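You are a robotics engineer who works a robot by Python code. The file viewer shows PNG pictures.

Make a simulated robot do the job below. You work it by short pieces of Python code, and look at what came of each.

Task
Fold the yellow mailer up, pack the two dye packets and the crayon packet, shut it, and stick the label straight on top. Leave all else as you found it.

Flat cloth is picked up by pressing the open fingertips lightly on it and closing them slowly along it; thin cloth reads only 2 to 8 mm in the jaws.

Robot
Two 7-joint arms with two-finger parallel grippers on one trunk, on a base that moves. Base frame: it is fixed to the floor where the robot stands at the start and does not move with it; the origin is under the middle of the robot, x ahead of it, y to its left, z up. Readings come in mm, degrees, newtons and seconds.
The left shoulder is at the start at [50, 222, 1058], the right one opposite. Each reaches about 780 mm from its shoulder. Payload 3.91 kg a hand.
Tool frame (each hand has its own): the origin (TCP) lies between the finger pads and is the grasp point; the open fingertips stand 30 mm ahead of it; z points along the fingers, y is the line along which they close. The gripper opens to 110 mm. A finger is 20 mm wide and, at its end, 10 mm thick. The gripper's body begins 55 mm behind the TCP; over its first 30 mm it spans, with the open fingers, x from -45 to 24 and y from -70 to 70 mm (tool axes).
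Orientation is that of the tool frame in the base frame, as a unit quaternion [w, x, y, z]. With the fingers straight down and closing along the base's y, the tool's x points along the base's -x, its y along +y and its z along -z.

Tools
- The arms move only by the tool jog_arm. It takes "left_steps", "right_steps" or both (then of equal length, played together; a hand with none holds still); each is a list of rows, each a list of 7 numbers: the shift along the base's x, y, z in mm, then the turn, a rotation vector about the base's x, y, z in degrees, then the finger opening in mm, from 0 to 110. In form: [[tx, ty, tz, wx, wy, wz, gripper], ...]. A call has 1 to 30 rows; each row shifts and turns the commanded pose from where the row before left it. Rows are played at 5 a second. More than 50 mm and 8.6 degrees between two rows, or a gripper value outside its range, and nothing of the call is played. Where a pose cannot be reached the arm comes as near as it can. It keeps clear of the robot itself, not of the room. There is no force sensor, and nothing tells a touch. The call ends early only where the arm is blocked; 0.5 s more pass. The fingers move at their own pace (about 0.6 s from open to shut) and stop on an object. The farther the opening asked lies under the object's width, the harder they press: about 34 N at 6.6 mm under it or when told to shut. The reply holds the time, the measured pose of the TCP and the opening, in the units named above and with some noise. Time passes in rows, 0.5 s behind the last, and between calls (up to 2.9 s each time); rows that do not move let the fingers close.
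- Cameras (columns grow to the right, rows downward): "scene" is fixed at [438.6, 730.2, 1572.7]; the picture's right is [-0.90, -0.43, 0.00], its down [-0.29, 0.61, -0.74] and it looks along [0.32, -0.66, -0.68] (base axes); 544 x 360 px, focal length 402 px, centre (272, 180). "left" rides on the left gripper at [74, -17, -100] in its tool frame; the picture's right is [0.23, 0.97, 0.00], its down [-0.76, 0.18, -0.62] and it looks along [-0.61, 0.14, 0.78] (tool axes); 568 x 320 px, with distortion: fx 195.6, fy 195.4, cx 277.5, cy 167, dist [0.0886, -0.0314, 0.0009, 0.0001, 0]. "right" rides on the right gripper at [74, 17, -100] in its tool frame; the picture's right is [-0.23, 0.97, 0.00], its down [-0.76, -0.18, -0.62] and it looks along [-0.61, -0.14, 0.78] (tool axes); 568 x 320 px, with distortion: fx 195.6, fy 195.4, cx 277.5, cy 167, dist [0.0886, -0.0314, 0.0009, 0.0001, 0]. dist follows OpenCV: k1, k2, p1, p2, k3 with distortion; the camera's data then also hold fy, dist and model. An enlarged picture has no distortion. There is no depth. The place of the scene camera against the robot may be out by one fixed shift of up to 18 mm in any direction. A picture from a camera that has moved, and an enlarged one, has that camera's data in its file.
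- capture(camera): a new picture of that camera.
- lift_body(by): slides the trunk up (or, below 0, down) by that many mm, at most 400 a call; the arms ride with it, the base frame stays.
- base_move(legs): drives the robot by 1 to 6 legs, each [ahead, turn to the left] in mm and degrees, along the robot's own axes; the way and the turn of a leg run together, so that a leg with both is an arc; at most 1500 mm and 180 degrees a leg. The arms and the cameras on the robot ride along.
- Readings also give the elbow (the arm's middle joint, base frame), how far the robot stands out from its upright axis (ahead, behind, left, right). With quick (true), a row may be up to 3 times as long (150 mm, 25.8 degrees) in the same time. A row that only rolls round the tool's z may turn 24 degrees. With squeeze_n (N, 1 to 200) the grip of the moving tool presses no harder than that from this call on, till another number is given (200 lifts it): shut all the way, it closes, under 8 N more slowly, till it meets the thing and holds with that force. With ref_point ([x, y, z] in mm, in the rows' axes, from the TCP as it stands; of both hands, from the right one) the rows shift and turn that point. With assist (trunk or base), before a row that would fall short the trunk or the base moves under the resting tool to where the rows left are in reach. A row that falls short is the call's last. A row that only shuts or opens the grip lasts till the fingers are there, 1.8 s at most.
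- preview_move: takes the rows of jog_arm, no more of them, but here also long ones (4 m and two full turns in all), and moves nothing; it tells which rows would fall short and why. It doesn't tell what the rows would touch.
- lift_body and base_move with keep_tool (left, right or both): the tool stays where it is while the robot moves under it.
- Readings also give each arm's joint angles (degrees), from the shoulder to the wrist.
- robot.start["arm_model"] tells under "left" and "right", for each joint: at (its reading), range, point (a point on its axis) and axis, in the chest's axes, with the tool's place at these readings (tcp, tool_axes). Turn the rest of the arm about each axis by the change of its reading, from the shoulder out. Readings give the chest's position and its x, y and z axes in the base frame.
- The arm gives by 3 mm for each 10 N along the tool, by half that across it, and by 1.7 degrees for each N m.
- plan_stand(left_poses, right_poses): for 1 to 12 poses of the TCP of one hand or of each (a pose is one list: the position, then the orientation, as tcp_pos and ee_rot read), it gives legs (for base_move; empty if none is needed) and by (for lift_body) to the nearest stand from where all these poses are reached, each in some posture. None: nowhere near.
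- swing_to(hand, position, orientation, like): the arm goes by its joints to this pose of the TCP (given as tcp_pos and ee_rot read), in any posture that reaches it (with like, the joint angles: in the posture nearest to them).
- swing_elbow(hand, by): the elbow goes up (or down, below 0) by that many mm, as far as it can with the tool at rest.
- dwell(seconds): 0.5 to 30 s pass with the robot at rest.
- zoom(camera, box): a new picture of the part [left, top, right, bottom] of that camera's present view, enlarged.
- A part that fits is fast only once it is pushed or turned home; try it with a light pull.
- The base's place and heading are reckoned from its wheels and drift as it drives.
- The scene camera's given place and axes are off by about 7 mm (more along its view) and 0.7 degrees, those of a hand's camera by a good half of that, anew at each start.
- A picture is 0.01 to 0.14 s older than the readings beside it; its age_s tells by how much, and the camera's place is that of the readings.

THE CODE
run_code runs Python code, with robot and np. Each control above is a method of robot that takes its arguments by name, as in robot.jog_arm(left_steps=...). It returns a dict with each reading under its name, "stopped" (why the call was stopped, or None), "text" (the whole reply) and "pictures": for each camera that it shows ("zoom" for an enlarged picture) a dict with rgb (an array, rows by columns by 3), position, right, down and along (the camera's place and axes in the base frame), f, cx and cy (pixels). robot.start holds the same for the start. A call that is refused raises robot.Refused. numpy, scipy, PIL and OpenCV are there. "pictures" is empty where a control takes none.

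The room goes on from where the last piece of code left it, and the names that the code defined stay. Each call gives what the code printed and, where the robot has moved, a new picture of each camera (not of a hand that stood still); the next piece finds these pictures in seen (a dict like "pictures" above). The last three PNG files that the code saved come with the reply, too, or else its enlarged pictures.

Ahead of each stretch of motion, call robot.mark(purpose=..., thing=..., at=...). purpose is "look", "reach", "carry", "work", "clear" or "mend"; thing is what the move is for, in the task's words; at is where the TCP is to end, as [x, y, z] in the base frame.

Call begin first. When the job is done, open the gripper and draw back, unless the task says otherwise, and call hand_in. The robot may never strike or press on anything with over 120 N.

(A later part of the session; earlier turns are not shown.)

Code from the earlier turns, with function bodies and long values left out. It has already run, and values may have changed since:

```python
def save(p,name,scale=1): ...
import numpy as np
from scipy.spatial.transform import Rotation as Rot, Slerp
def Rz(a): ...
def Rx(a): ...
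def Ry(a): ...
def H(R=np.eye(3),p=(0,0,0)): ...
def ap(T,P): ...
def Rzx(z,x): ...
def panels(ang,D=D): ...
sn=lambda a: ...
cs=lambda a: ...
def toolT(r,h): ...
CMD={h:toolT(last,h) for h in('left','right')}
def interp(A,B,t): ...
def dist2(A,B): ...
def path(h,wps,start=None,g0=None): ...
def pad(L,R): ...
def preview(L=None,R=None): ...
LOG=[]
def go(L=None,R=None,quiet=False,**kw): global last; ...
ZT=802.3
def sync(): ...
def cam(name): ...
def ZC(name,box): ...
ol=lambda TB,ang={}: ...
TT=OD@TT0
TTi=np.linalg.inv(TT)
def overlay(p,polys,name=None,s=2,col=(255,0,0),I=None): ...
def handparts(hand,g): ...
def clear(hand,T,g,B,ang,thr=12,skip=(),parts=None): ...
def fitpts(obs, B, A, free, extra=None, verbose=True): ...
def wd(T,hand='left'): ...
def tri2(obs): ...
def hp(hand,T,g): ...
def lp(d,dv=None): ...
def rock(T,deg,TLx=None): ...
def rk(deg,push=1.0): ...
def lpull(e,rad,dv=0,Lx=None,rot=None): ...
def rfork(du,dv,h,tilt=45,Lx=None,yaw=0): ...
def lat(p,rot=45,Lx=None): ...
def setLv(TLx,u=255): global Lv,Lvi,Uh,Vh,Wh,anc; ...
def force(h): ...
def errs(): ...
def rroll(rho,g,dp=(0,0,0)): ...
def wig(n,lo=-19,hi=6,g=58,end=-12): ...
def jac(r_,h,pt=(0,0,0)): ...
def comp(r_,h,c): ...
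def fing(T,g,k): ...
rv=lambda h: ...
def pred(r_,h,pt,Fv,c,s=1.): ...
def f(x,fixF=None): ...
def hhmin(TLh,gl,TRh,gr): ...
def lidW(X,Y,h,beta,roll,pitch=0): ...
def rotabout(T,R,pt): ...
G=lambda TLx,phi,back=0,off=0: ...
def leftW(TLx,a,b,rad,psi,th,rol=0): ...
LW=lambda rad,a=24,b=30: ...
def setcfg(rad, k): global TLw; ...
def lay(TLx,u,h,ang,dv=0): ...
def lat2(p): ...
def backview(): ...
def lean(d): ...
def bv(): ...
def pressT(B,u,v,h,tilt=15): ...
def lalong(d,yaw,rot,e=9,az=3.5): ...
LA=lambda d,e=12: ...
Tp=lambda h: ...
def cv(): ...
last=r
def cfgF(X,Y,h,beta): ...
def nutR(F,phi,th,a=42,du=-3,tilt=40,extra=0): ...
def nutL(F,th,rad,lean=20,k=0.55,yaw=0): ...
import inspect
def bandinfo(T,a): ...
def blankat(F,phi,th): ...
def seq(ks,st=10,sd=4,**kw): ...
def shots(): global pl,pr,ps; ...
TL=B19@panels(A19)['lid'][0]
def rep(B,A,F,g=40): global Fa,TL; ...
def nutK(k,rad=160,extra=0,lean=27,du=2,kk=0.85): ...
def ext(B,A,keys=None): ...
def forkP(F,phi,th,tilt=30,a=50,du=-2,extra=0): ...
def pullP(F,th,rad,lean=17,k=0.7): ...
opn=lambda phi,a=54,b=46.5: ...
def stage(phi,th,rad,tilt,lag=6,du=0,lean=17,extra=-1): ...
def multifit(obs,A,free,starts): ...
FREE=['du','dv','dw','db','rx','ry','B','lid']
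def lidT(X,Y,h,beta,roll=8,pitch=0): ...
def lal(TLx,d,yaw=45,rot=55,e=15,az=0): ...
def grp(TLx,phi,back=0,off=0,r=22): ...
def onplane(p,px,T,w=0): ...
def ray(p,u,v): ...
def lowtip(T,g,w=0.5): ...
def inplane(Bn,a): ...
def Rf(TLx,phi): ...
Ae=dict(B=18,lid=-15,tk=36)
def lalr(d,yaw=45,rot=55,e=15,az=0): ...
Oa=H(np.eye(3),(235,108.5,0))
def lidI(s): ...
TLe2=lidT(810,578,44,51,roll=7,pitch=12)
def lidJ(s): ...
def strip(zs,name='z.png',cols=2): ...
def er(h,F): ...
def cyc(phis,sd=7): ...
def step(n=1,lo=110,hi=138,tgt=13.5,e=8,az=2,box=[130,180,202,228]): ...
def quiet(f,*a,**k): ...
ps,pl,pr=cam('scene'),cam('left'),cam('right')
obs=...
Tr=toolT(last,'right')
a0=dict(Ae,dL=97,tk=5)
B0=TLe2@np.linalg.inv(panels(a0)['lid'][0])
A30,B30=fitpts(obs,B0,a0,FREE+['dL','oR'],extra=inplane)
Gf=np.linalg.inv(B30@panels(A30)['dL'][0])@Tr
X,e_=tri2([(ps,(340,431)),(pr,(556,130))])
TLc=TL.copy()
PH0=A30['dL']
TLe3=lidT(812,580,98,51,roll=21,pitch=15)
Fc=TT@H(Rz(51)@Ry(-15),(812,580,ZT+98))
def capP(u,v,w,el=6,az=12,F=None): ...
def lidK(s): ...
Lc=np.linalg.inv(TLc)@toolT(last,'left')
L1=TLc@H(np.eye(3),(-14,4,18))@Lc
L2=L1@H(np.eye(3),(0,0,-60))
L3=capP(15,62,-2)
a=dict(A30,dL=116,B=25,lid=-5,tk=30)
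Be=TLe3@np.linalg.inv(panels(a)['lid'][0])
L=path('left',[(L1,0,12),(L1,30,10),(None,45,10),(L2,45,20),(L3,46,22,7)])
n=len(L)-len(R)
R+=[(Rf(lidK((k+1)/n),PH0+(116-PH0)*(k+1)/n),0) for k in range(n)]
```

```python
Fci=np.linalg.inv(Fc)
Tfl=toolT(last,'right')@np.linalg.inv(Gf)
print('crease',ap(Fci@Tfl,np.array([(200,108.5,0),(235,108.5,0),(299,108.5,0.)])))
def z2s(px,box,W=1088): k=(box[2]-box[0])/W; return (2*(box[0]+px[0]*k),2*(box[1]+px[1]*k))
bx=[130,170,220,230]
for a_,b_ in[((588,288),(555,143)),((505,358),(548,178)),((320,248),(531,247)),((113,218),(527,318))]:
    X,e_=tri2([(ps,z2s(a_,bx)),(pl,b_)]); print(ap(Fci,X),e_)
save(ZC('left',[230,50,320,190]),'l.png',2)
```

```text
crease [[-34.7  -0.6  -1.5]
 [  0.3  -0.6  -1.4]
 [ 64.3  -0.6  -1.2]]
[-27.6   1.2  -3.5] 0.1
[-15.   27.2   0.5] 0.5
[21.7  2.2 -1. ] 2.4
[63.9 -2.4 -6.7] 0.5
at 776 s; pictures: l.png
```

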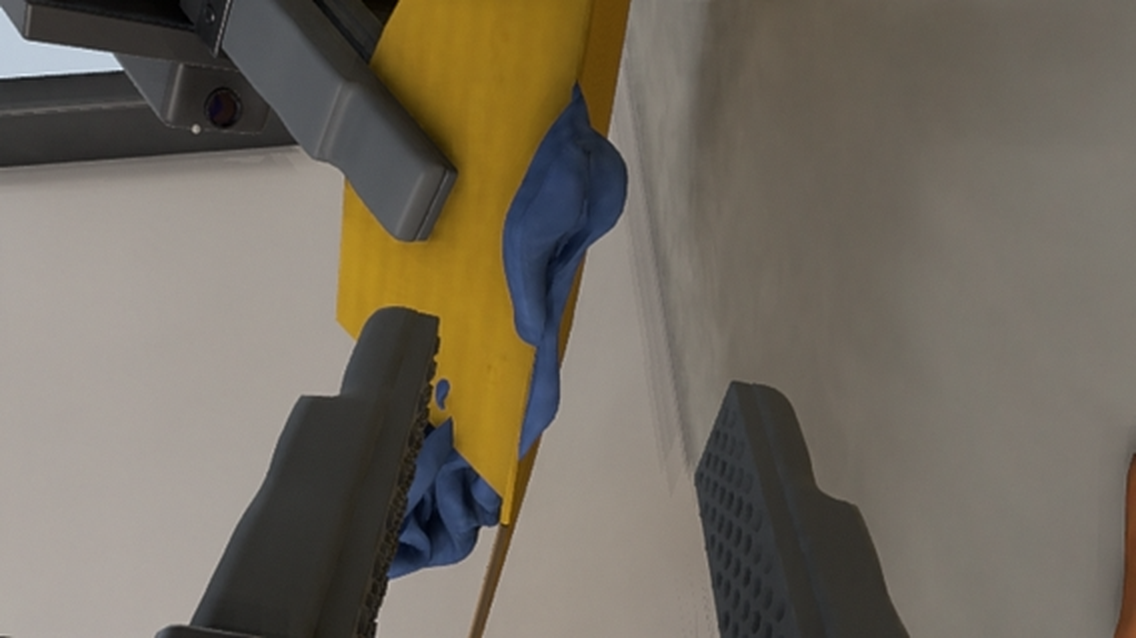

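```python
L=path('left',[(capP(-4,32,-2),38,16),(capP(-9,5,-2),32,10),(None,14,10),(None,0,10),(None,0,10)])
robot.mark(purpose='mend',thing='toe of the caught sock',at=L[-1][0][:3,3].tolist())
quiet(go,L,None,quiet=True) if False else go(L,None,quiet=True)
bx=[120,165,210,225]; zs=[ZC('scene',bx)]; print(er('left',Fc),er('right',Fc))
if last['left_gripper_width']>0.8:
    for u_,v_ in[(-3,17),(14,24),(34,30)]:
        go(path('left',[(capP(u_,v_,-3),0,6)]),None,quiet=True); zs.append(ZC('scene',bx)); print(er('left',Fc),er('right',Fc))
        if np.linalg.norm(er('left',Fc)[0])>9: break
strip(zs); save(cam('left'),'l.png',2)
```

```text
>> left joints allow a turn about the tool's z of: [350.0, -80.0]
>> stopped in row 7 (left hand): the arm was blocked; the commanded pose is now the measured one
STOPPED stopped in row 7 (left hand): the arm was blocked; the commanded pose is now the measured one
(array([ 0.1, -1. ,  0.5]), array([ 1.4, -0. ,  0.8]), 13.8) (array([ 0.9, -2.1,  2.3]), array([-2.3,  0.6, -0. ]), 2.5)
>> left joints allow a turn about the tool's z of: [350.0, -80.0]
(array([-2.3, -0.6, -0.1]), array([0.2, 0.2, 0.1]), 2.8) (array([ 1.4, -1.1,  2.4]), array([-2.3,  0.6,  0.1]), 2.5)
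>> left joints allow a turn about the tool's z of: [350.0, -70.0]
(array([-5.4, -4. , -0.2]), array([ 0.1,  0.5, -0.5]), 2.8) (array([3.6, 0.5, 2.4]), array([-2. ,  0.1, -0. ]), 2.5)
>> left joints allow a turn about the tool's z of: [350.0, -70.0]
(array([-11.4,  -5. ,   0.2]), array([-0.2,  0.7, -1.5]), 2.7) (array([7. , 1.8, 4.8]), array([-1.7, -0.7, -0.5]), 2.4)
at 782 s; pictures: scene, right, left, z.png, l.png
```

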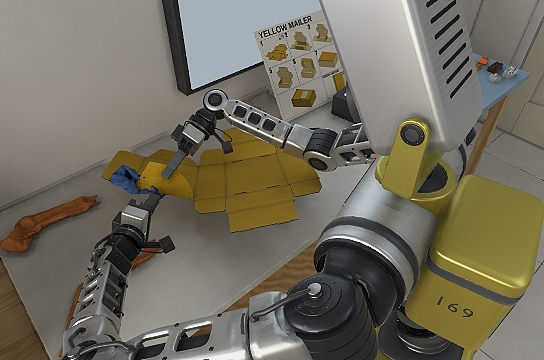

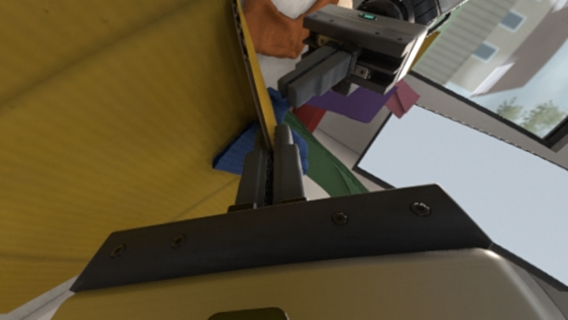

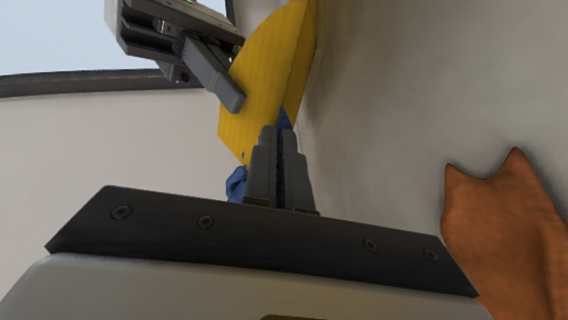

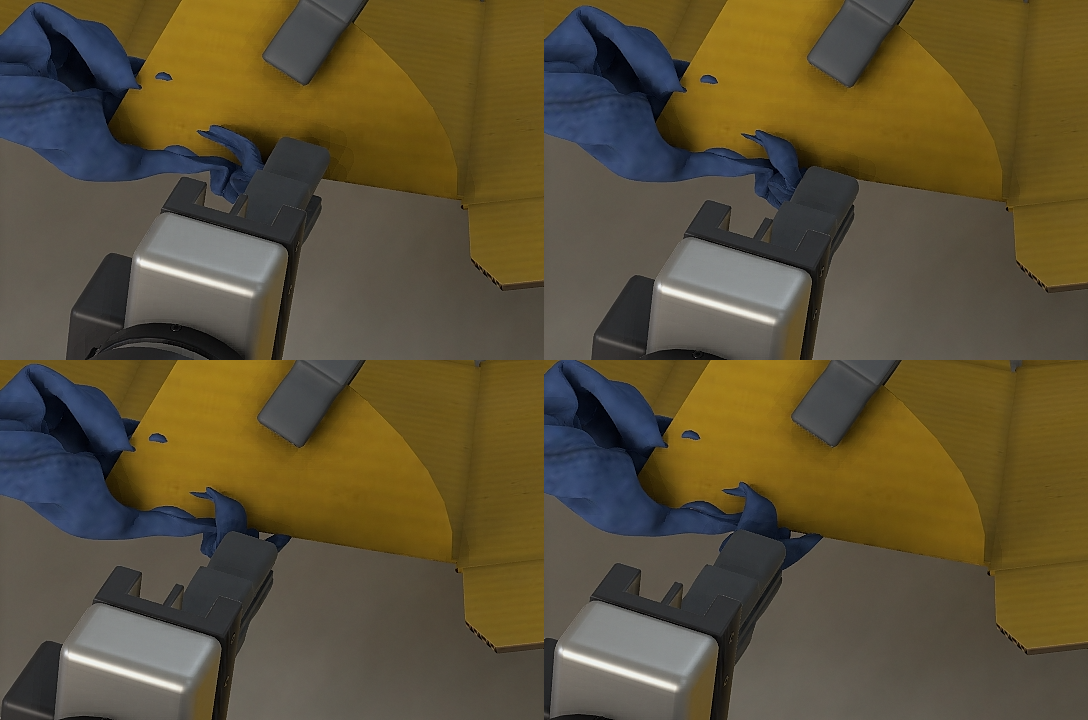

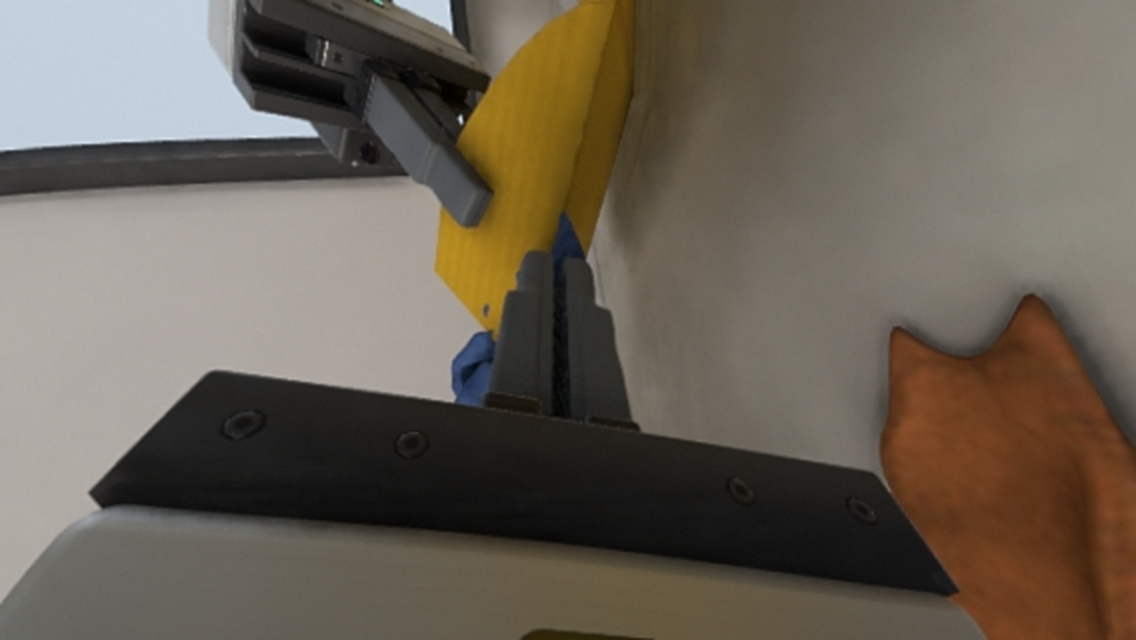

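```python
shots(); save(ZC('scene',[110,160,190,213]),'l.png',2)
print(LOG[-4]['text'][:1500])
```

```text
t: 778.0
left_tcp_pos: [953.2, 258.0, 900.2]
left_ee_rot: [0.19, -0.034, 0.766, -0.614]
left_gripper_width: 13.8
left_joint angles: [62.0, 35.9, -90.8, 81.5, 13.4, 16.7, 127.6]
left_elbow: [727.5, 646.4, 1035.5]
right_tcp_pos: [977.6, 181.0, 936.3]
right_ee_rot: [0.2, -0.176, 0.85, 0.455]
right_gripper_width: 2.5
right_joint angles: [49.1, 9.1, -18.3, 59.1, 76.8, -84.0, -14.5]
right_elbow: [661.8, 7.0, 977.5]
left joints allow a turn about the tool's z of: [350.0, -80.0]
trunk travel left (down, up): [-397.0, 85.0]
robot x, y, heading: [404.2, 305.1, -6.8]
stands out: [625.0, 293.0, 443.0, 323.0]
chest position: [407.8, 302.3, 1155.2]
chest axes: [[0.993, -0.1177, 0.0007], [0.1177, 0.993, 0.0], [-0.0007, 0.0001, 1.0]]
stopped in row 7 (left hand): the arm was blocked; the commanded pose is now the measured one
at 782 s; pictures: s.png, r.png, l.png
```

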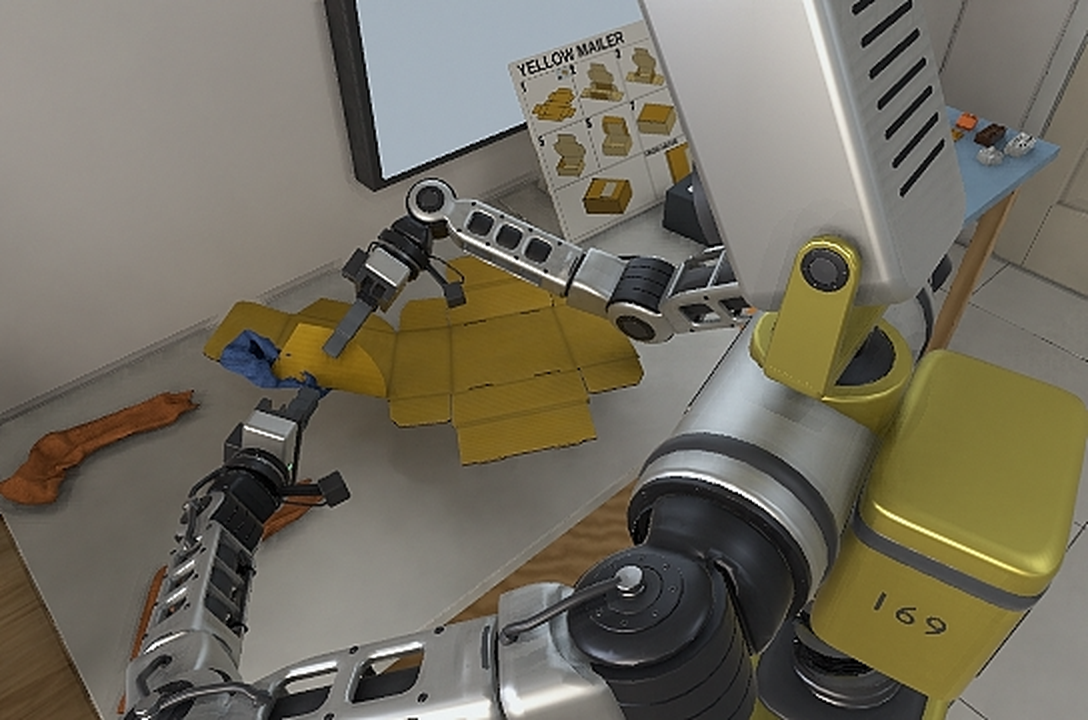

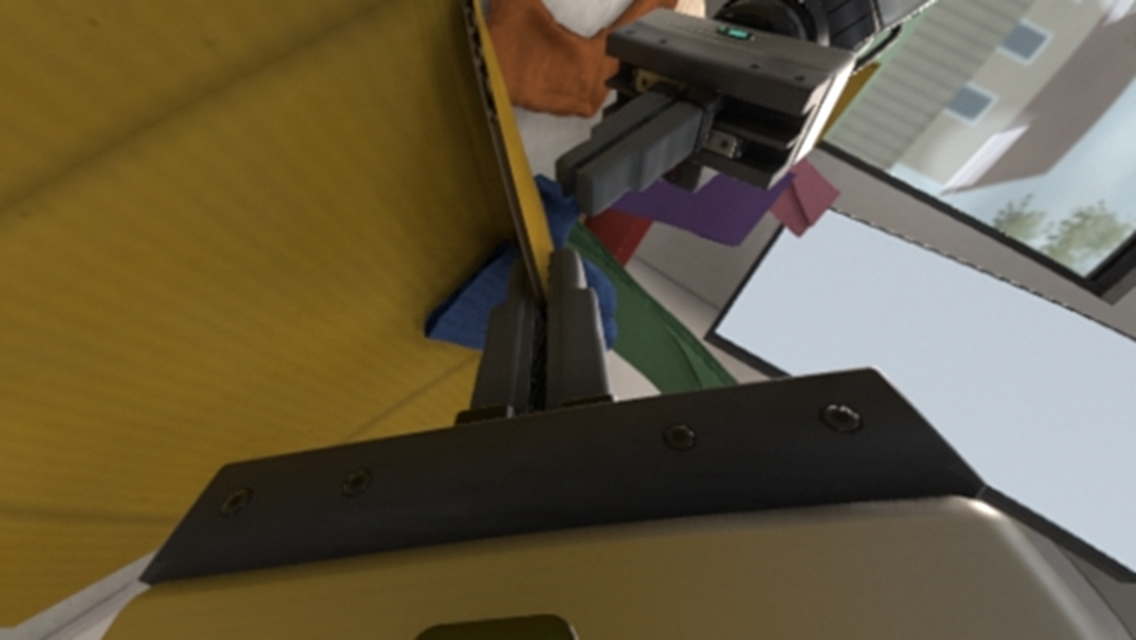

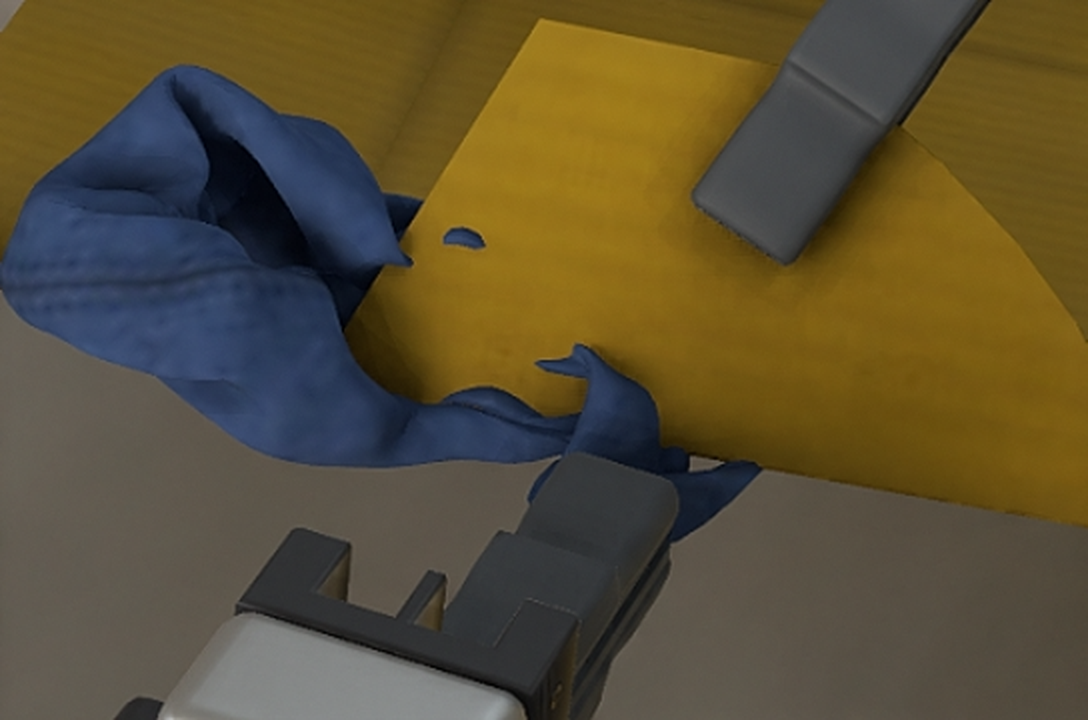

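```python
Fc2=TT@H(Rz(51)@Ry(-15),(812,580,ZT+70))
def Rw(F,psi): return F@H(Rx(psi))@np.linalg.inv(Oa)@Gf
print(dist2(Rw(Fc,137),CMD['right']))
for psi in(55,70,90,120,140,148):
    T=Rw(Fc2,psi); o=[round(hhmin(capP(u_,30,-3,el=12,az=az_,F=Fc2),3,T,2)) for u_,az_ in[(34,12),(34,30),(60,30)]]
    print(psi,round(wd(T,'right')),o)
for az_ in(12,30): 
    T=capP(40,30,-3,el=12,az=az_,F=Fc2); print(round(wd(T,'left')),min(ap(TTi@T,Q)[:,2].min() for Q in handparts('left',3).values())-ZT)
```

```text
(np.float64(1.1718571004216928e-13), np.float64(8.848525923149999e-15))
55 430 [15, 20, 41]
70 420 [22, 28, 45]
90 431 [36, 38, 52]
120 492 [48, 51, 63]
140 549 [55, 57, 69]
148 573 [57, 59, 72]
489 27.56931131915269
541 35.65142740236456
at 782 s; pictures: none, as the robot has not moved
```

```python
PSI=[137];LP=[34,30];bx=[110,160,200,220]
def rcyc(ps_,F,sd=7.5):
    out=[];p0=PSI[0]
    for p1 in ps_:
        n=max(1,int(np.ceil(abs(p1-p0)/sd)));out+=[(Rw(F,p0+(p1-p0)*k/n),0) for k in range(1,n+1)];p0=p1
    PSI[0]=p0;return out
zs=[]
L,R=seq([(capP(30,28,-5,el=12,az=22,F=Fc2),Rw(Fc2,112),0)],st=10,sd=6,g=0);PSI[0]=112
R+=rcyc([72],Fc2); go(L,R,quiet=True); zs.append(ZC('scene',bx)); print(er('left',Fc),er('right',Fc))
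go(path('left',[(capP(44,26,-10,el=12,az=22,F=Fc2),0,5)]),None,quiet=True); zs.append(ZC('scene',bx)); print(er('left',Fc),er('right',Fc))
strip(zs); save(cam('left'),'l.png',2); save(cam('right'),'r.png',2)
```

```text
>> left joints allow a turn about the tool's z of: [350.0, -50.0]
>> right joints allow a turn about the tool's z of: [100.0, -260.0]
(array([-4.7, -3.9,  0.9]), array([ 0. ,  0.6, -0.4]), 2.7) (array([4.5, 3.2, 5.4]), array([-1. , -0.8,  0.2]), 2.3)
>> left joints allow a turn about the tool's z of: [350.0, -50.0]
(array([-10.9,  -6.8,   2.1]), array([-0.3,  0.7, -1.3]), 2.7) (array([5.7, 3.4, 4.3]), array([-0.9, -1.7,  0.6]), 2.3)
at 787 s; pictures: scene, right, left, z.png, l.png, r.png
```

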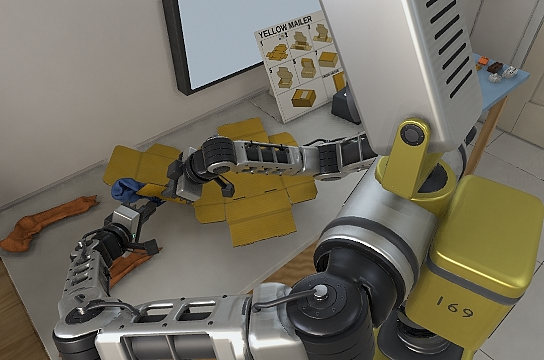

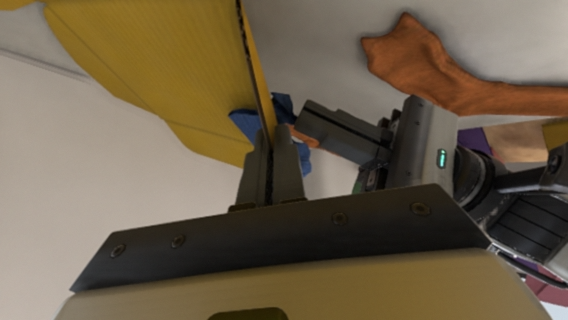

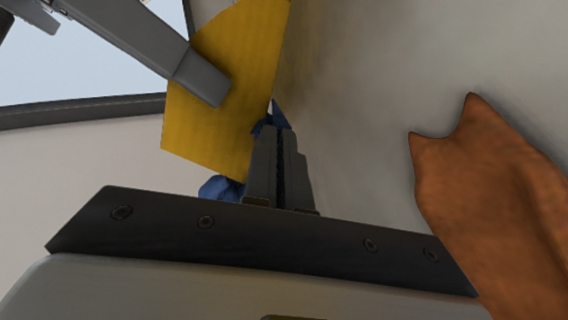

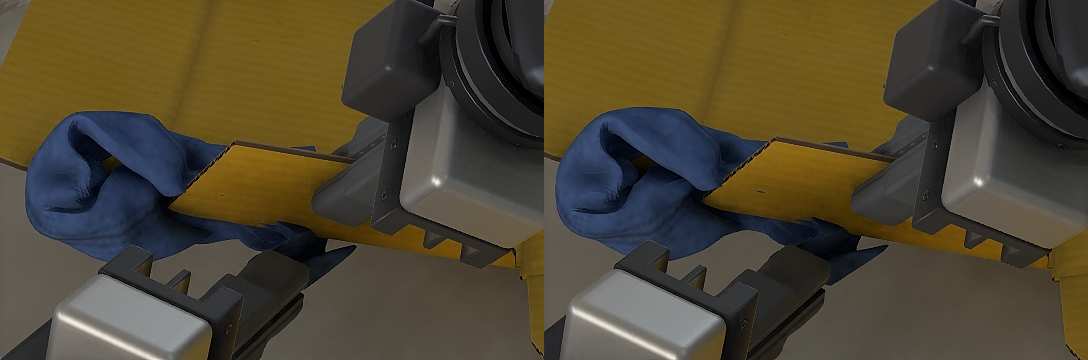

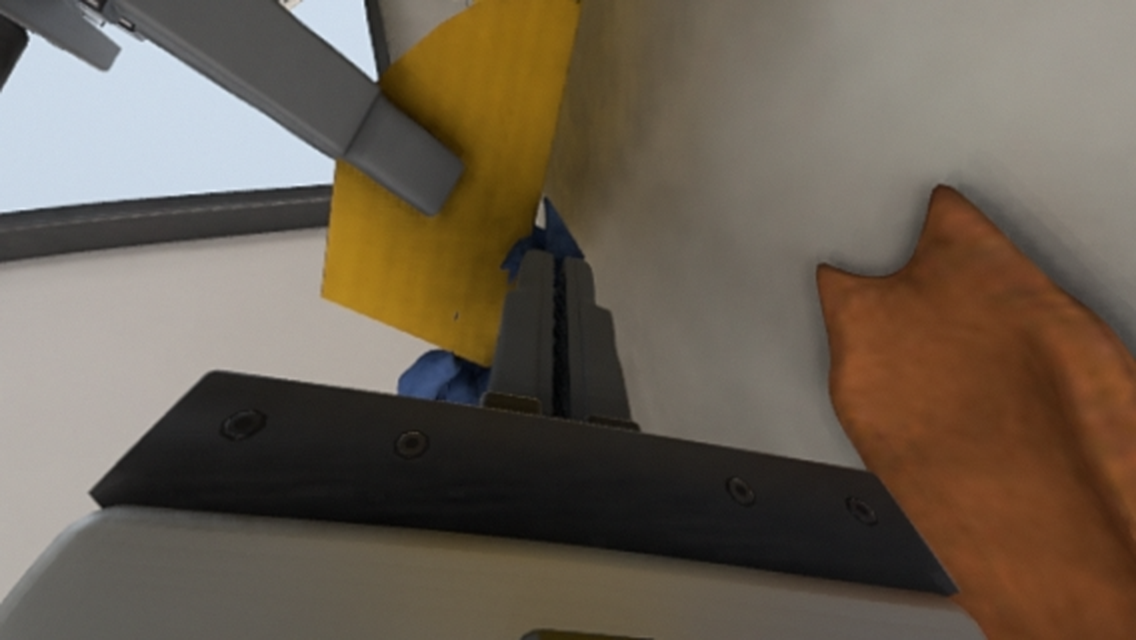

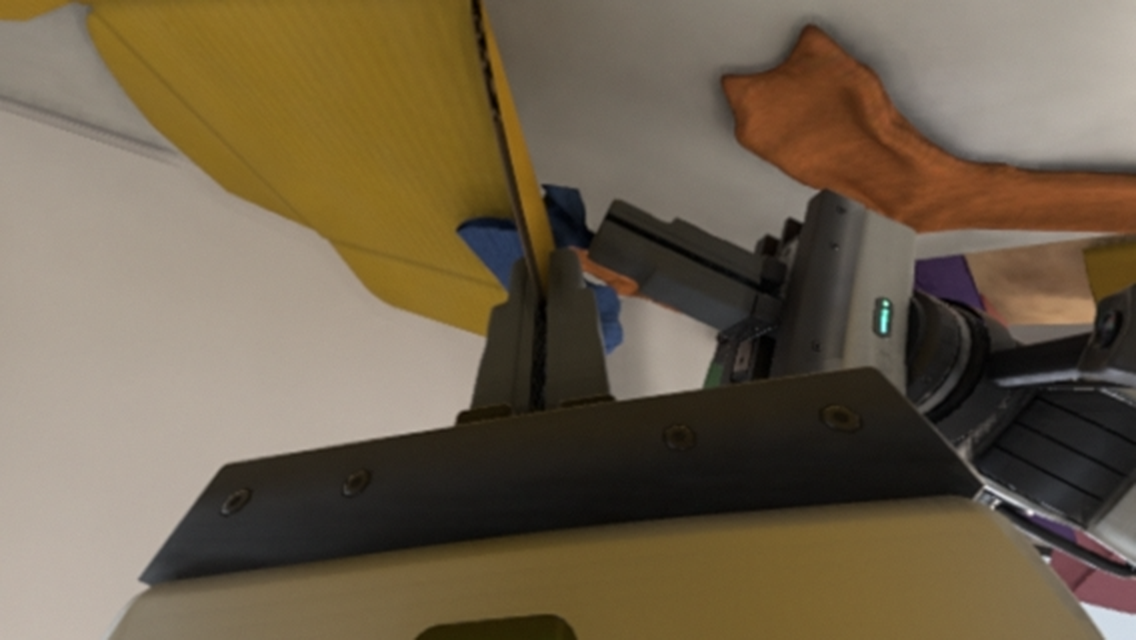

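```python
zs=[];bx=[120,165,195,215]
R=rcyc([130],Fc2); Tl_=capP(8,32,-8,el=12,az=16,F=Fc2)
L=[(interp(CMD['left'],Tl_,min(1,(k+1)/6)),0) for k in range(len(R))]
go(L,R,quiet=True); zs.append(ZC('scene',bx)); print(er('left',Fc),er('right',Fc))
for u_,v_,w_ in[(8,42,-11),(8,52,-14),(8,60,-16)]:
    go(path('left',[(capP(u_,v_,w_,el=12,az=16,F=Fc2),0,5)]),None,quiet=True); zs.append(ZC('scene',bx)); print(er('left',Fc),er('right',Fc))
    if np.linalg.norm(er('left',Fc)[0])>15 or last['right_gripper_width']>6: break
strip(zs); save(cam('left'),'l.png',2); save(cam('right'),'r.png',2)
```

```text
>> left joints allow a turn about the tool's z of: [350.0, -70.0]
>> right joints allow a turn about the tool's z of: [190.0, -160.0]
(array([-1.4, -2.2, -0. ]), array([0.1, 0.3, 0.3]), 2.6) (array([1.3, 0.2, 1.8]), array([-2.2,  0.4,  0.8]), 5.4)
>> left joints allow a turn about the tool's z of: [350.0, -70.0]
(array([-2.1, -5.1,  1.4]), array([-0.1,  0.3,  0.1]), 2.6) (array([1.4, 0.2, 2.6]), array([-1.5,  0.4,  1. ]), 5.2)
>> left joints allow a turn about the tool's z of: [350.0, -70.0]
(array([-3.7, -7.6,  3. ]), array([-0.4,  0.3, -0.1]), 2.6) (array([2.8, 4.2, 0.7]), array([-1. ,  0.3,  1.3]), 4.6)
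>> left joints allow a turn about the tool's z of: [350.0, -70.0]
(array([ -2.4, -10.6,   4.2]), array([-0.6,  0.4, -0.2]), 2.6) (array([2.6, 8. , 0.7]), array([-0.5,  0.2,  1.7]), 4.5)
at 797 s; pictures: scene, right, left, z.png, l.png, r.png
```

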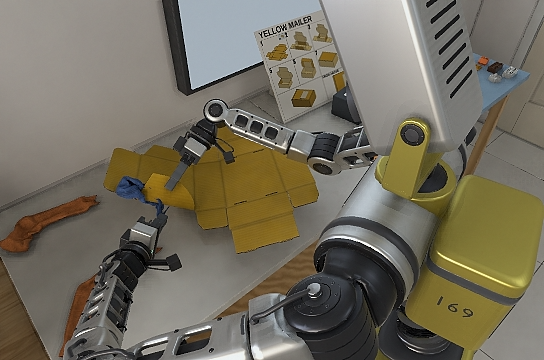

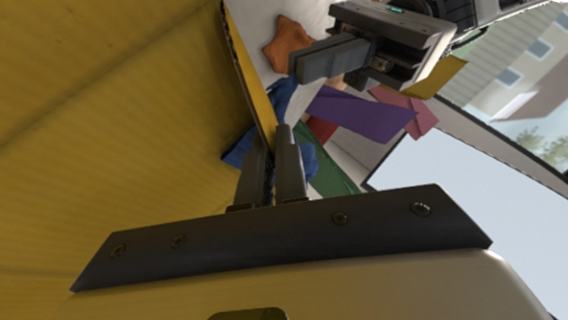

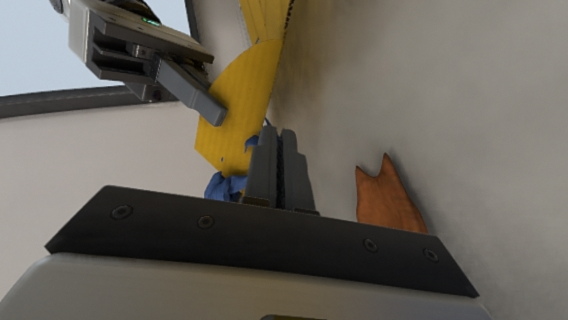

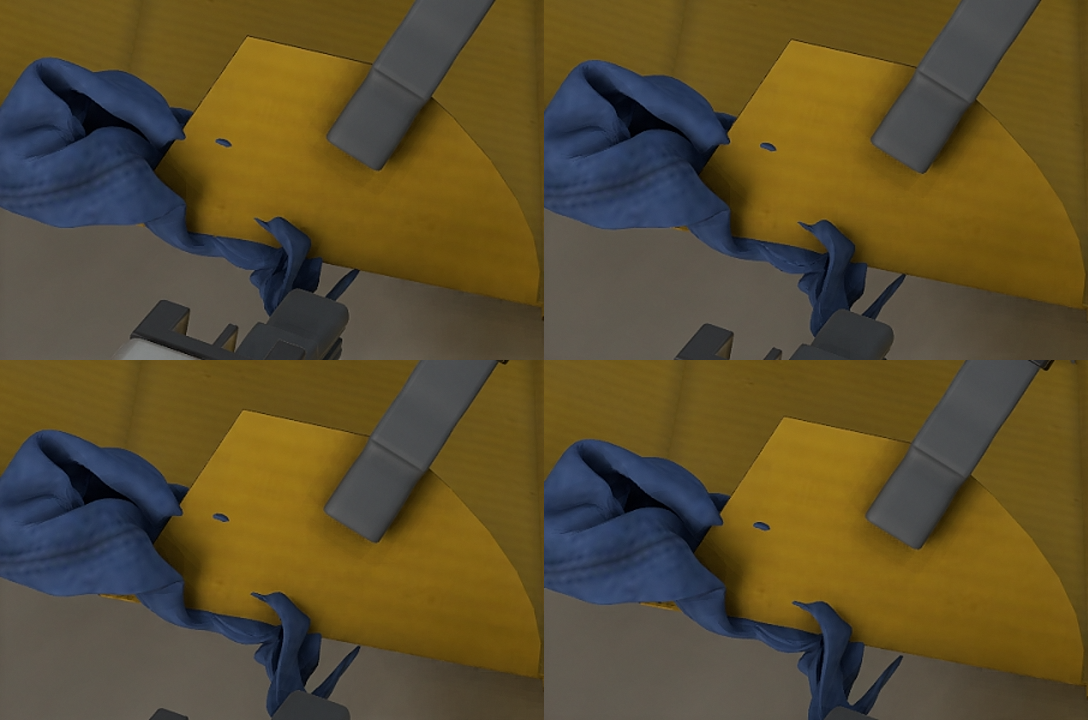

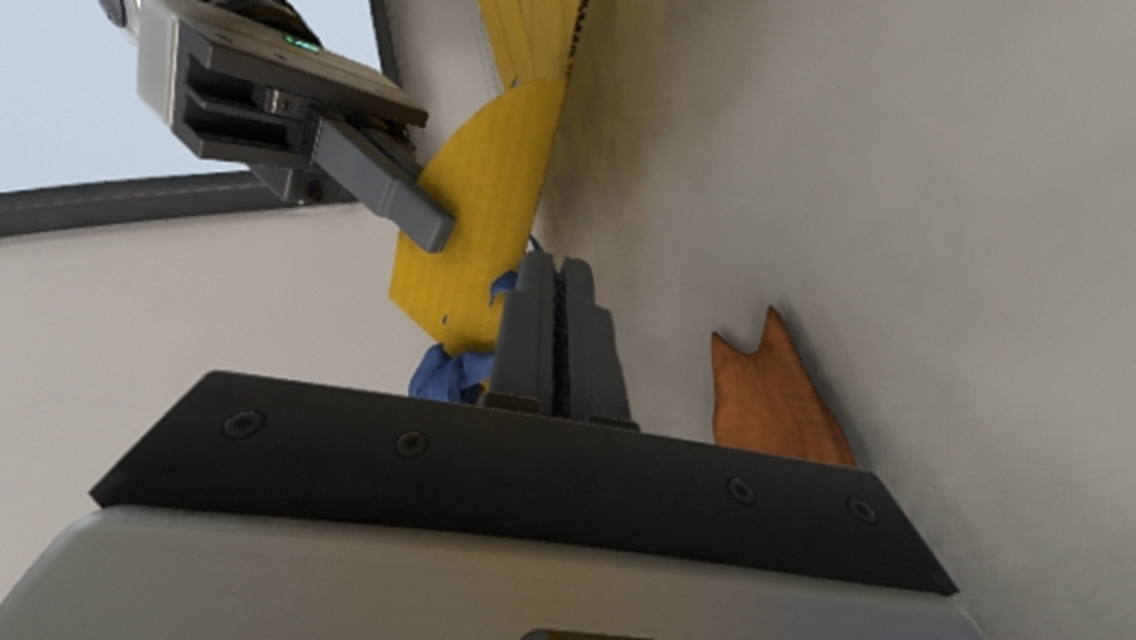

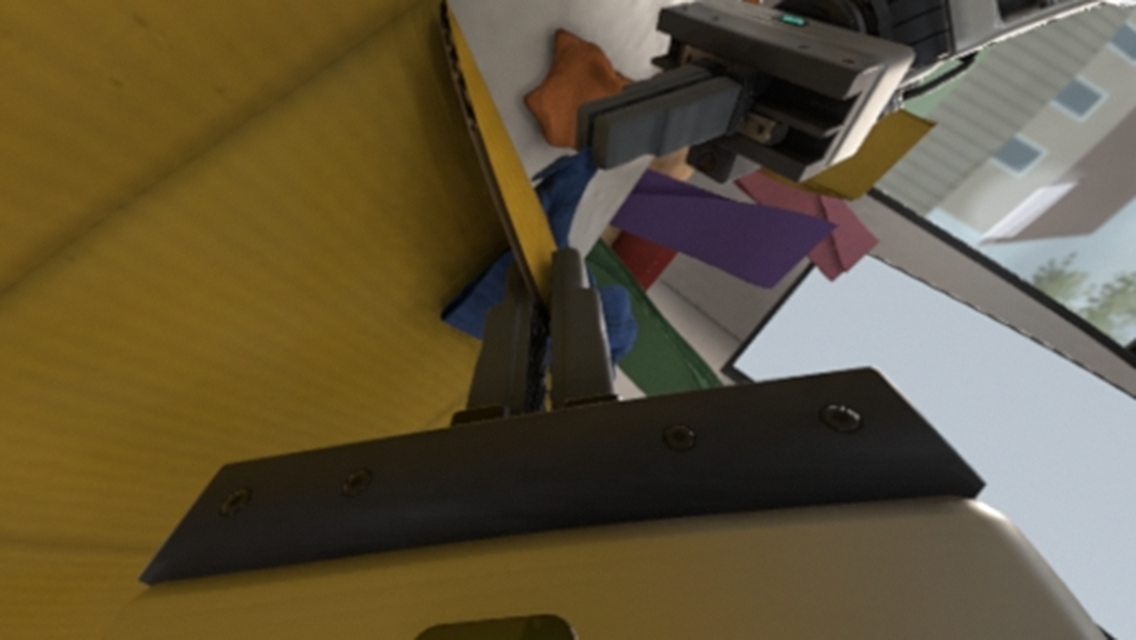

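```python
Fc3=TT@H(Rz(51)@Ry(-6),(812,580,ZT+22))
L=path('left',[(capP(8,30,-8,el=12,az=16,F=Fc2),0,10),(None,30,10),(None,40,10),(capP(30,75,15,el=25,az=20,F=Fc2),40,20),(capP(85,45,75,el=55,az=35,F=Fc3),50,22,8)])
R=[(Rw(Fc2,130-4*k),0) for k in range(1,6)]
n=len(L)-len(R); R+=[(Rw(interp(Fc2,Fc3,(k+1)/n),110-8*(k+1)/n),0) for k in range(n)];PSI[0]=102
print(len(L),[round(float(hhmin(l[0],l[1],r[0],2))) for l,r in zip(L,R)],round(wd(L[-1][0],'left')))
robot.mark(purpose='mend',thing='cuff of the caught sock',at=L[-1][0][:3,3].tolist())
go(L,R); shots(); save(ZC('scene',[110,170,200,230]),'r.png',2)
```

```text
13 [68, 59, 51, 42, 30, 26, 38, 54, 71, 65, 61, 58, 61] 542
>> left hand out of reach, approached as far as the arm can: row 13 (row 13: joint 3, 7 at its end (1 is at the shoulder); short by 15.0 mm and 7.0 degrees)
>> left joints allow a turn about the tool's z of: [360.0, 0.0]
>> right joints allow a turn about the tool's z of: [190.0, -190.0]
left tcp [1003.8  324.8  925.6] err [-13.3   2.3  -6.7] rot err [-6.1 -2.2  2.2] grip 50.6 q [106.5, 17.0, -145.7, 63.7, 0.4, 41.5, 173.5]
right tcp [965.8 210.9 879.1] err [0.5 0.2 0.5] rot err [-0.8 -0.2 -0.2] grip 2.1 q [45.7, 9.8, -37.2, 76.5, 45.9, -78.2, 2.8]
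t 800.3 chest [408.4, 302.4, 1155.1] stopped None
at 802 s; pictures: scene, right, left, s.png, l.png, r.png
```

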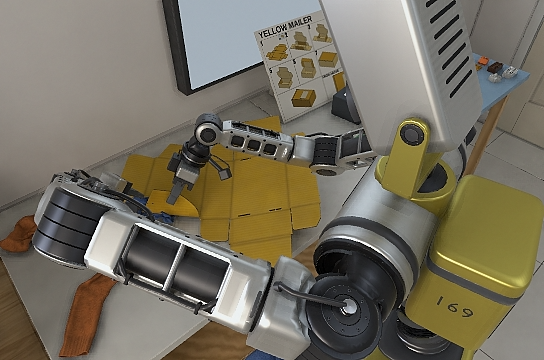

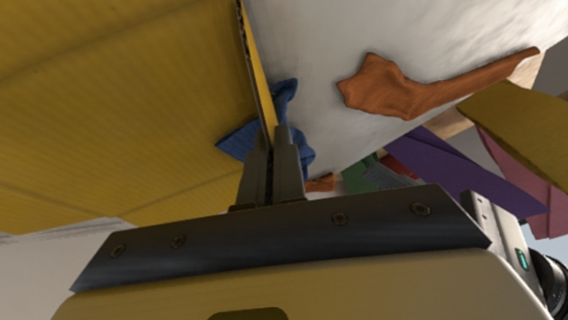

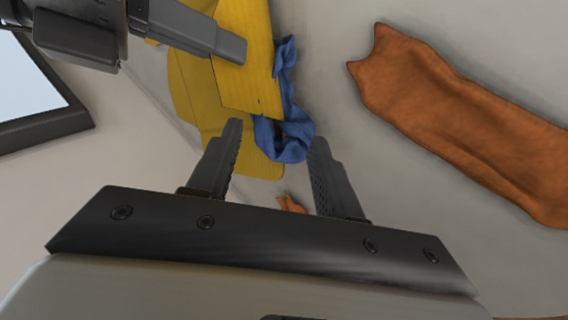

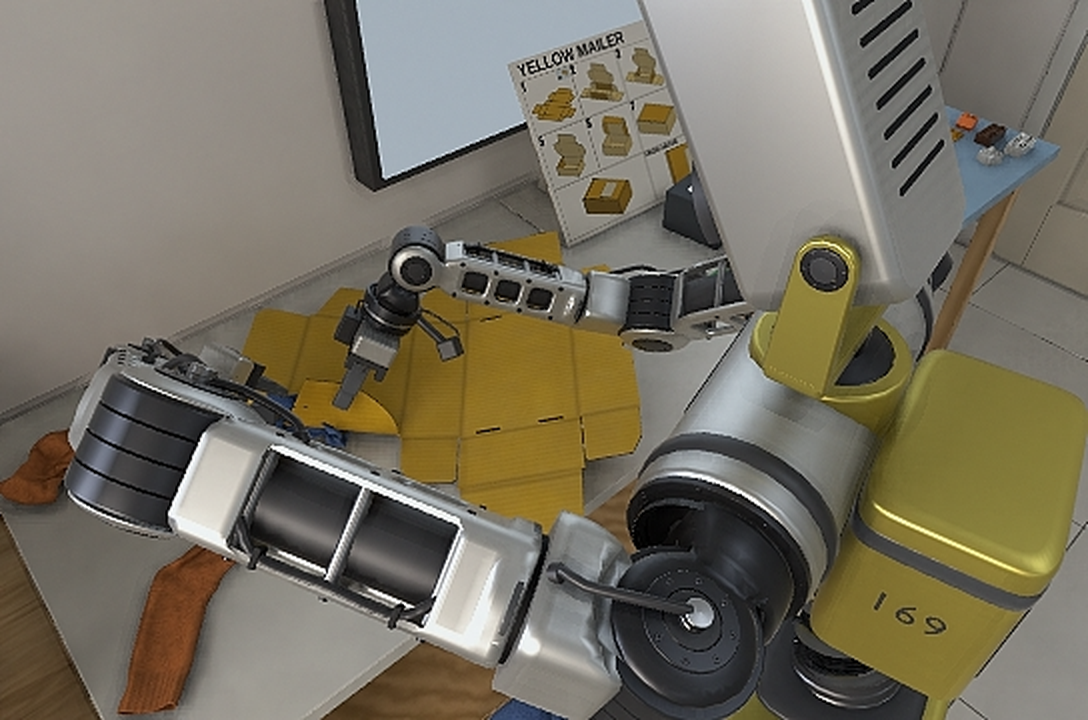

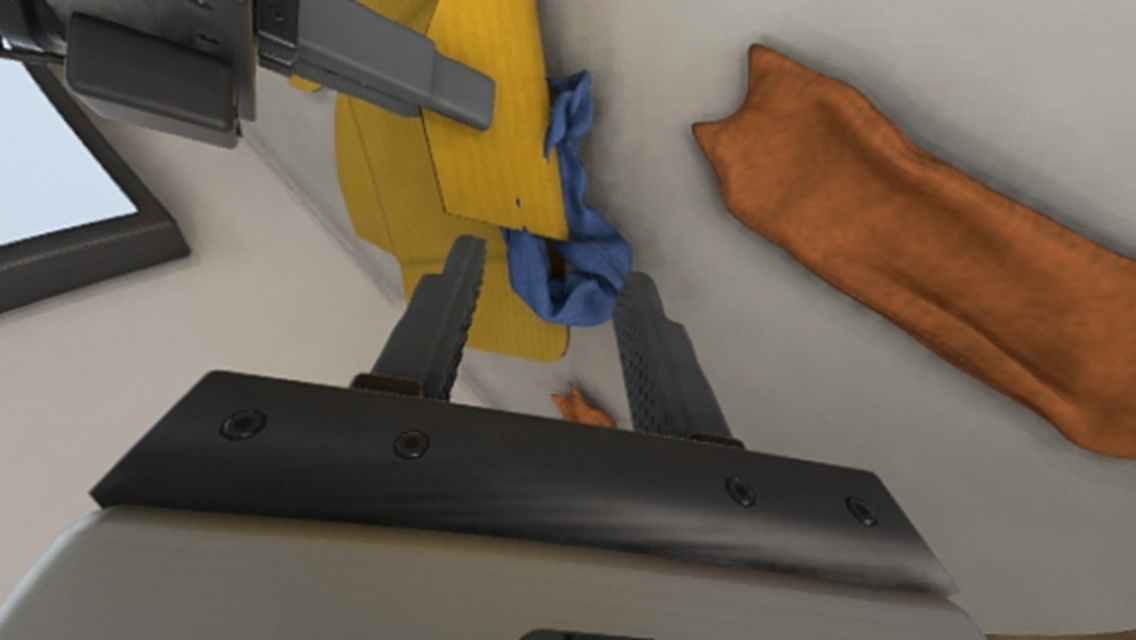

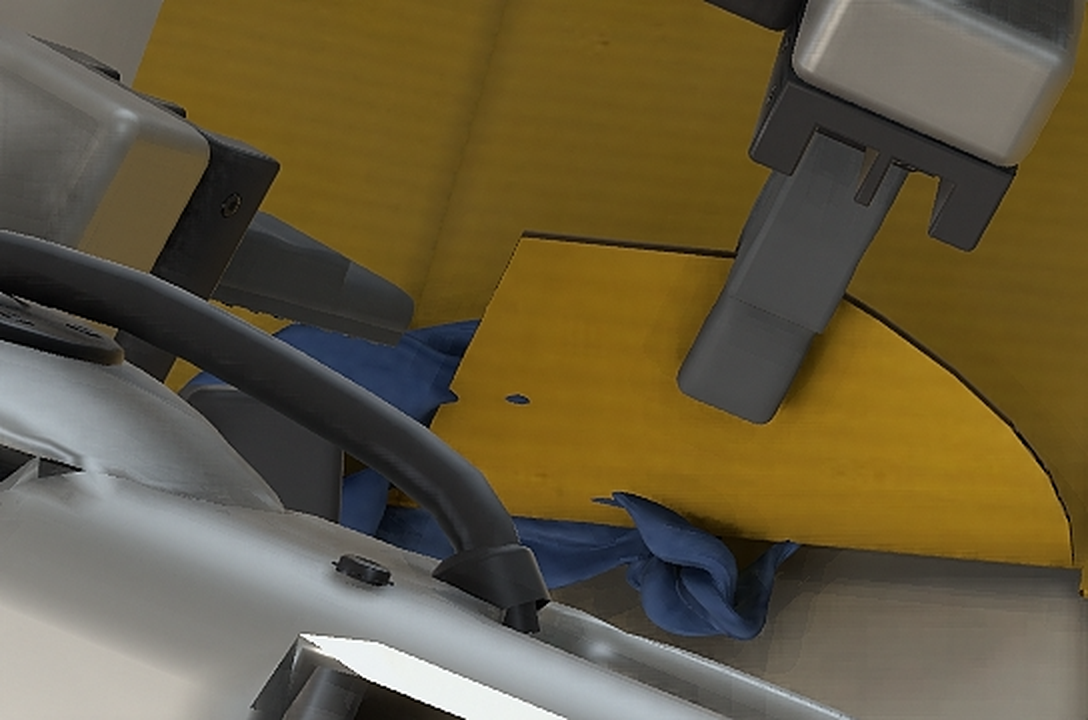

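```python
sync('left') if 'h' in inspect.signature(sync).parameters else sync()
obs=[(ps,(487,431),'base',(40.4,111.5)),(ps,(551,419),'base',(-40.4,111.5)),(ps,(341,287),'dR',(275.5,-177)),(ps,(317,312),'lid',(305,-108.5)),(ps,(399,434),'lid',(156.5,108.5)),(ps,(307,379),'dL',(275.5,177)),(ps,(558,232),'iR',(-71,-280)),
(pl,(445,212),'dL',(275.5,177)),(pl,(566,240),'dL',(299,108.5)),(pl,(394,254),'lid',(305,-108.5)),(pl,(566,356),'tk',(372,100)),(pr,(238,437),'lid',(305,-108.5))]
Tr=toolT(last,'right')
A31,B31=fitpts(obs,B30,dict(A30,dL=95,oR=0),FREE+['dL','tk'],extra=inplane)
rep(B31,A31,Fc3)
Gf=np.linalg.inv(B31@panels(A31)['dL'][0])@Tr; print(ap(Gf,(0,0,30.)))
bx=[110,170,200,230]
for a_,b_ in[((455,398),(527,230)),((518,399),(518,201)),((300,335),(530,300))]:
    X,e_=tri2([(ps,z2s(a_,bx)),(pl,b_)]); print(ap(np.linalg.inv(TL),X),e_)
for px in[(527,250),(530,280),(550,310),(590,305),(610,270)]: print(onplane(pl,px,TL,18).round(0))
overlay(pl,ol(B31,A31),'l.png')
```

```text
{'du': -4.0, 'dv': 8.6, 'dw': -5.6, 'db': -3.7, 'rx': -5.0, 'ry': 6.8, 'B': 27.8, 'lid': 3.2, 'dL': 102.6, 'tk': 5.6} res [  3.   1.  -2.  -4.   1.  -1.  -3.   0.   3.  -1.   1.  -2.   1.   2.   1.  -0.   2.   0.   3.   8.   1.   2. -23.   1.  -0.   1.  -0.]
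anchor [816.9 586.2 819.6] rel F [ 0.4 -4.7 -1.1] [ 7.4  0.1 -5.5]
(np.float64(128.0), [0.26, -0.08, 0.96]) left tip in lid [312.3 169.5  81.6]
tip [[225.0, 102.0, 33.0], [244.0, 101.0, 40.0]]
tip [[225.0, 100.0, 33.0], [244.0, 99.0, 39.0]]
[234.5 145.5   0.1]
[289.3 106.5  29.8] 0.6
[275.2 114.5  40.1] 0.7
[333.7  70.2   3.6] 4.2
[301.  91.  18.]
[319.  89.  18.]
[337. 102.  18.]
[332. 133.  18.]
[314. 148.  18.]
at 802 s; pictures: l.png
```

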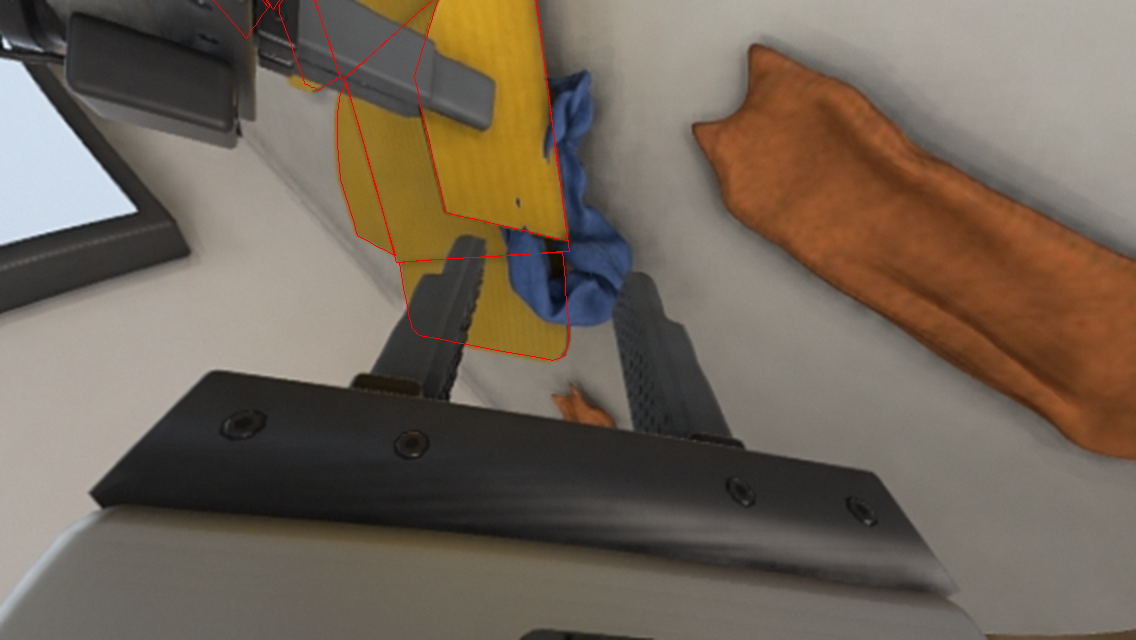

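```python
Fa3=toolT(last,'right')@np.linalg.inv(Gf)@Oa      # flap frame at the anchor
Fc3=TT@H(Rz(50)@Ry(-9),(764,542,ZT+19))
print(dist2(Rw(Fc3,108),CMD['right']))
TLn=Fc3@H(Rx(4))@np.linalg.inv(Oa)
def vP(u,v,w,lean=17,az=25,roll=0,F=None):
    F=TLn if F is None else F
    z=-np.array([sn(lean)*sn(az),sn(lean)*cs(az),cs(lean)]); R=Rzx(z,np.array([cs(roll),sn(roll),0]))
    return F@H(R,np.array([u,v,w])-30*z)
Tg=vP(324,86,7); Tp_=vP(328,96,55)
print(round(wd(Tg,'left')),round(hhmin(Tg,46,Rw(Fc3,108),2)))
a=dict(A31,dL=104);Be=TLn@np.linalg.inv(panels(a)['lid'][0]); print(clear('left',Tg,46,Be,a,thr=15))
# half turn about the tool's own axis, in the direction the joints allow
def rollpath(T0,T1,g0,g1,n,sign=+1,lift=None):
    R0,R1=T0[:3,:3],T1[:3,:3]; z0,z1=R0[:,2],R1[:,2]; ax=np.cross(z0,z1); an=np.arctan2(np.linalg.norm(ax),z0@z1); ax=ax/max(np.linalg.norm(ax),1e-9)
    Rs=Rot.from_rotvec(ax*an).as_matrix(); M=(Rs@R0).T@R1; ro=np.degrees(np.arctan2(M[1,0],M[0,0]))
    if sign and ro*sign<0: ro+=360*sign
    out=[]
    for k in range(1,n+1):
        s=k/n; p=T0[:3,3]*(1-s)+T1[:3,3]*s+(np.zeros(3) if lift is None else np.array(lift)*np.sin(np.pi*s))
        out.append((H(Rot.from_rotvec(ax*an*s).as_matrix()@R0@Rz(ro*s),p),g0+(g1-g0)*s))
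    return out,ro,np.degrees(an)
L,ro,an=rollpath(CMD['left'],Tp_,50,46,23,+1,lift=(0,25,15)); print(ro,an)
R=path('right',[(Rw(Fc3,108),0,6,2)]); L,R,n=pad(L,R)
print([round(float(hhmin(l[0],l[1],r[0],2))) for l,r in zip(L,R)]); preview(L,R)
```

```text
(np.float64(66.17832238459646), np.float64(5.133638159670333))
559 43
[('f+', 'tk', 9), ('f-', 'lid', 9), ('f-', 'tk', 5)]
149.6910859926025 28.612245685703602
[55, 58, 61, 65, 70, 73, 74, 74, 72, 70, 68, 66, 62, 59, 57, 57, 56, 55, 54, 52, 50, 48, 45]
preview 23 rows: every row is in reach
at 806 s; pictures: scene
```

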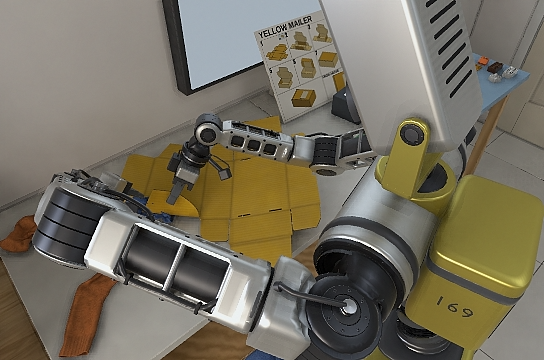

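```python
L,ro,an=rollpath(CMD['left'],Tp_,50,46,19,+1,lift=(0,25,15))
robot.mark(purpose='mend',thing='cuff of the caught sock',at=L[-1][0][:3,3].tolist())
go(L,R[:12]); PSI[0]=108; shots(); save(ZC('scene',[125,190,215,250]),'r.png',2)
```

```text
>> left joints allow a turn about the tool's z of: [250.0, -100.0]
>> right joints allow a turn about the tool's z of: [200.0, -190.0]
left tcp [989.8 242.1 916.9] err [-1.  -0.5 -0.7] rot err [ 0.  -0.  -0.1] grip 46.3 q [98.1, 1.3, -122.2, 51.7, -61.8, 59.7, 75.8]
right tcp [904.2 185.8 880.1] err [-0.2 -0.5  0.1] rot err [-0.   0.1 -0.3] grip 2.1 q [37.0, 17.4, -33.5, 92.3, 51.2, -84.0, 6.6]
t 810.1 chest [409.8, 302.0, 1156.9] stopped None
at 812 s; pictures: scene, right, left, s.png, l.png, r.png
```

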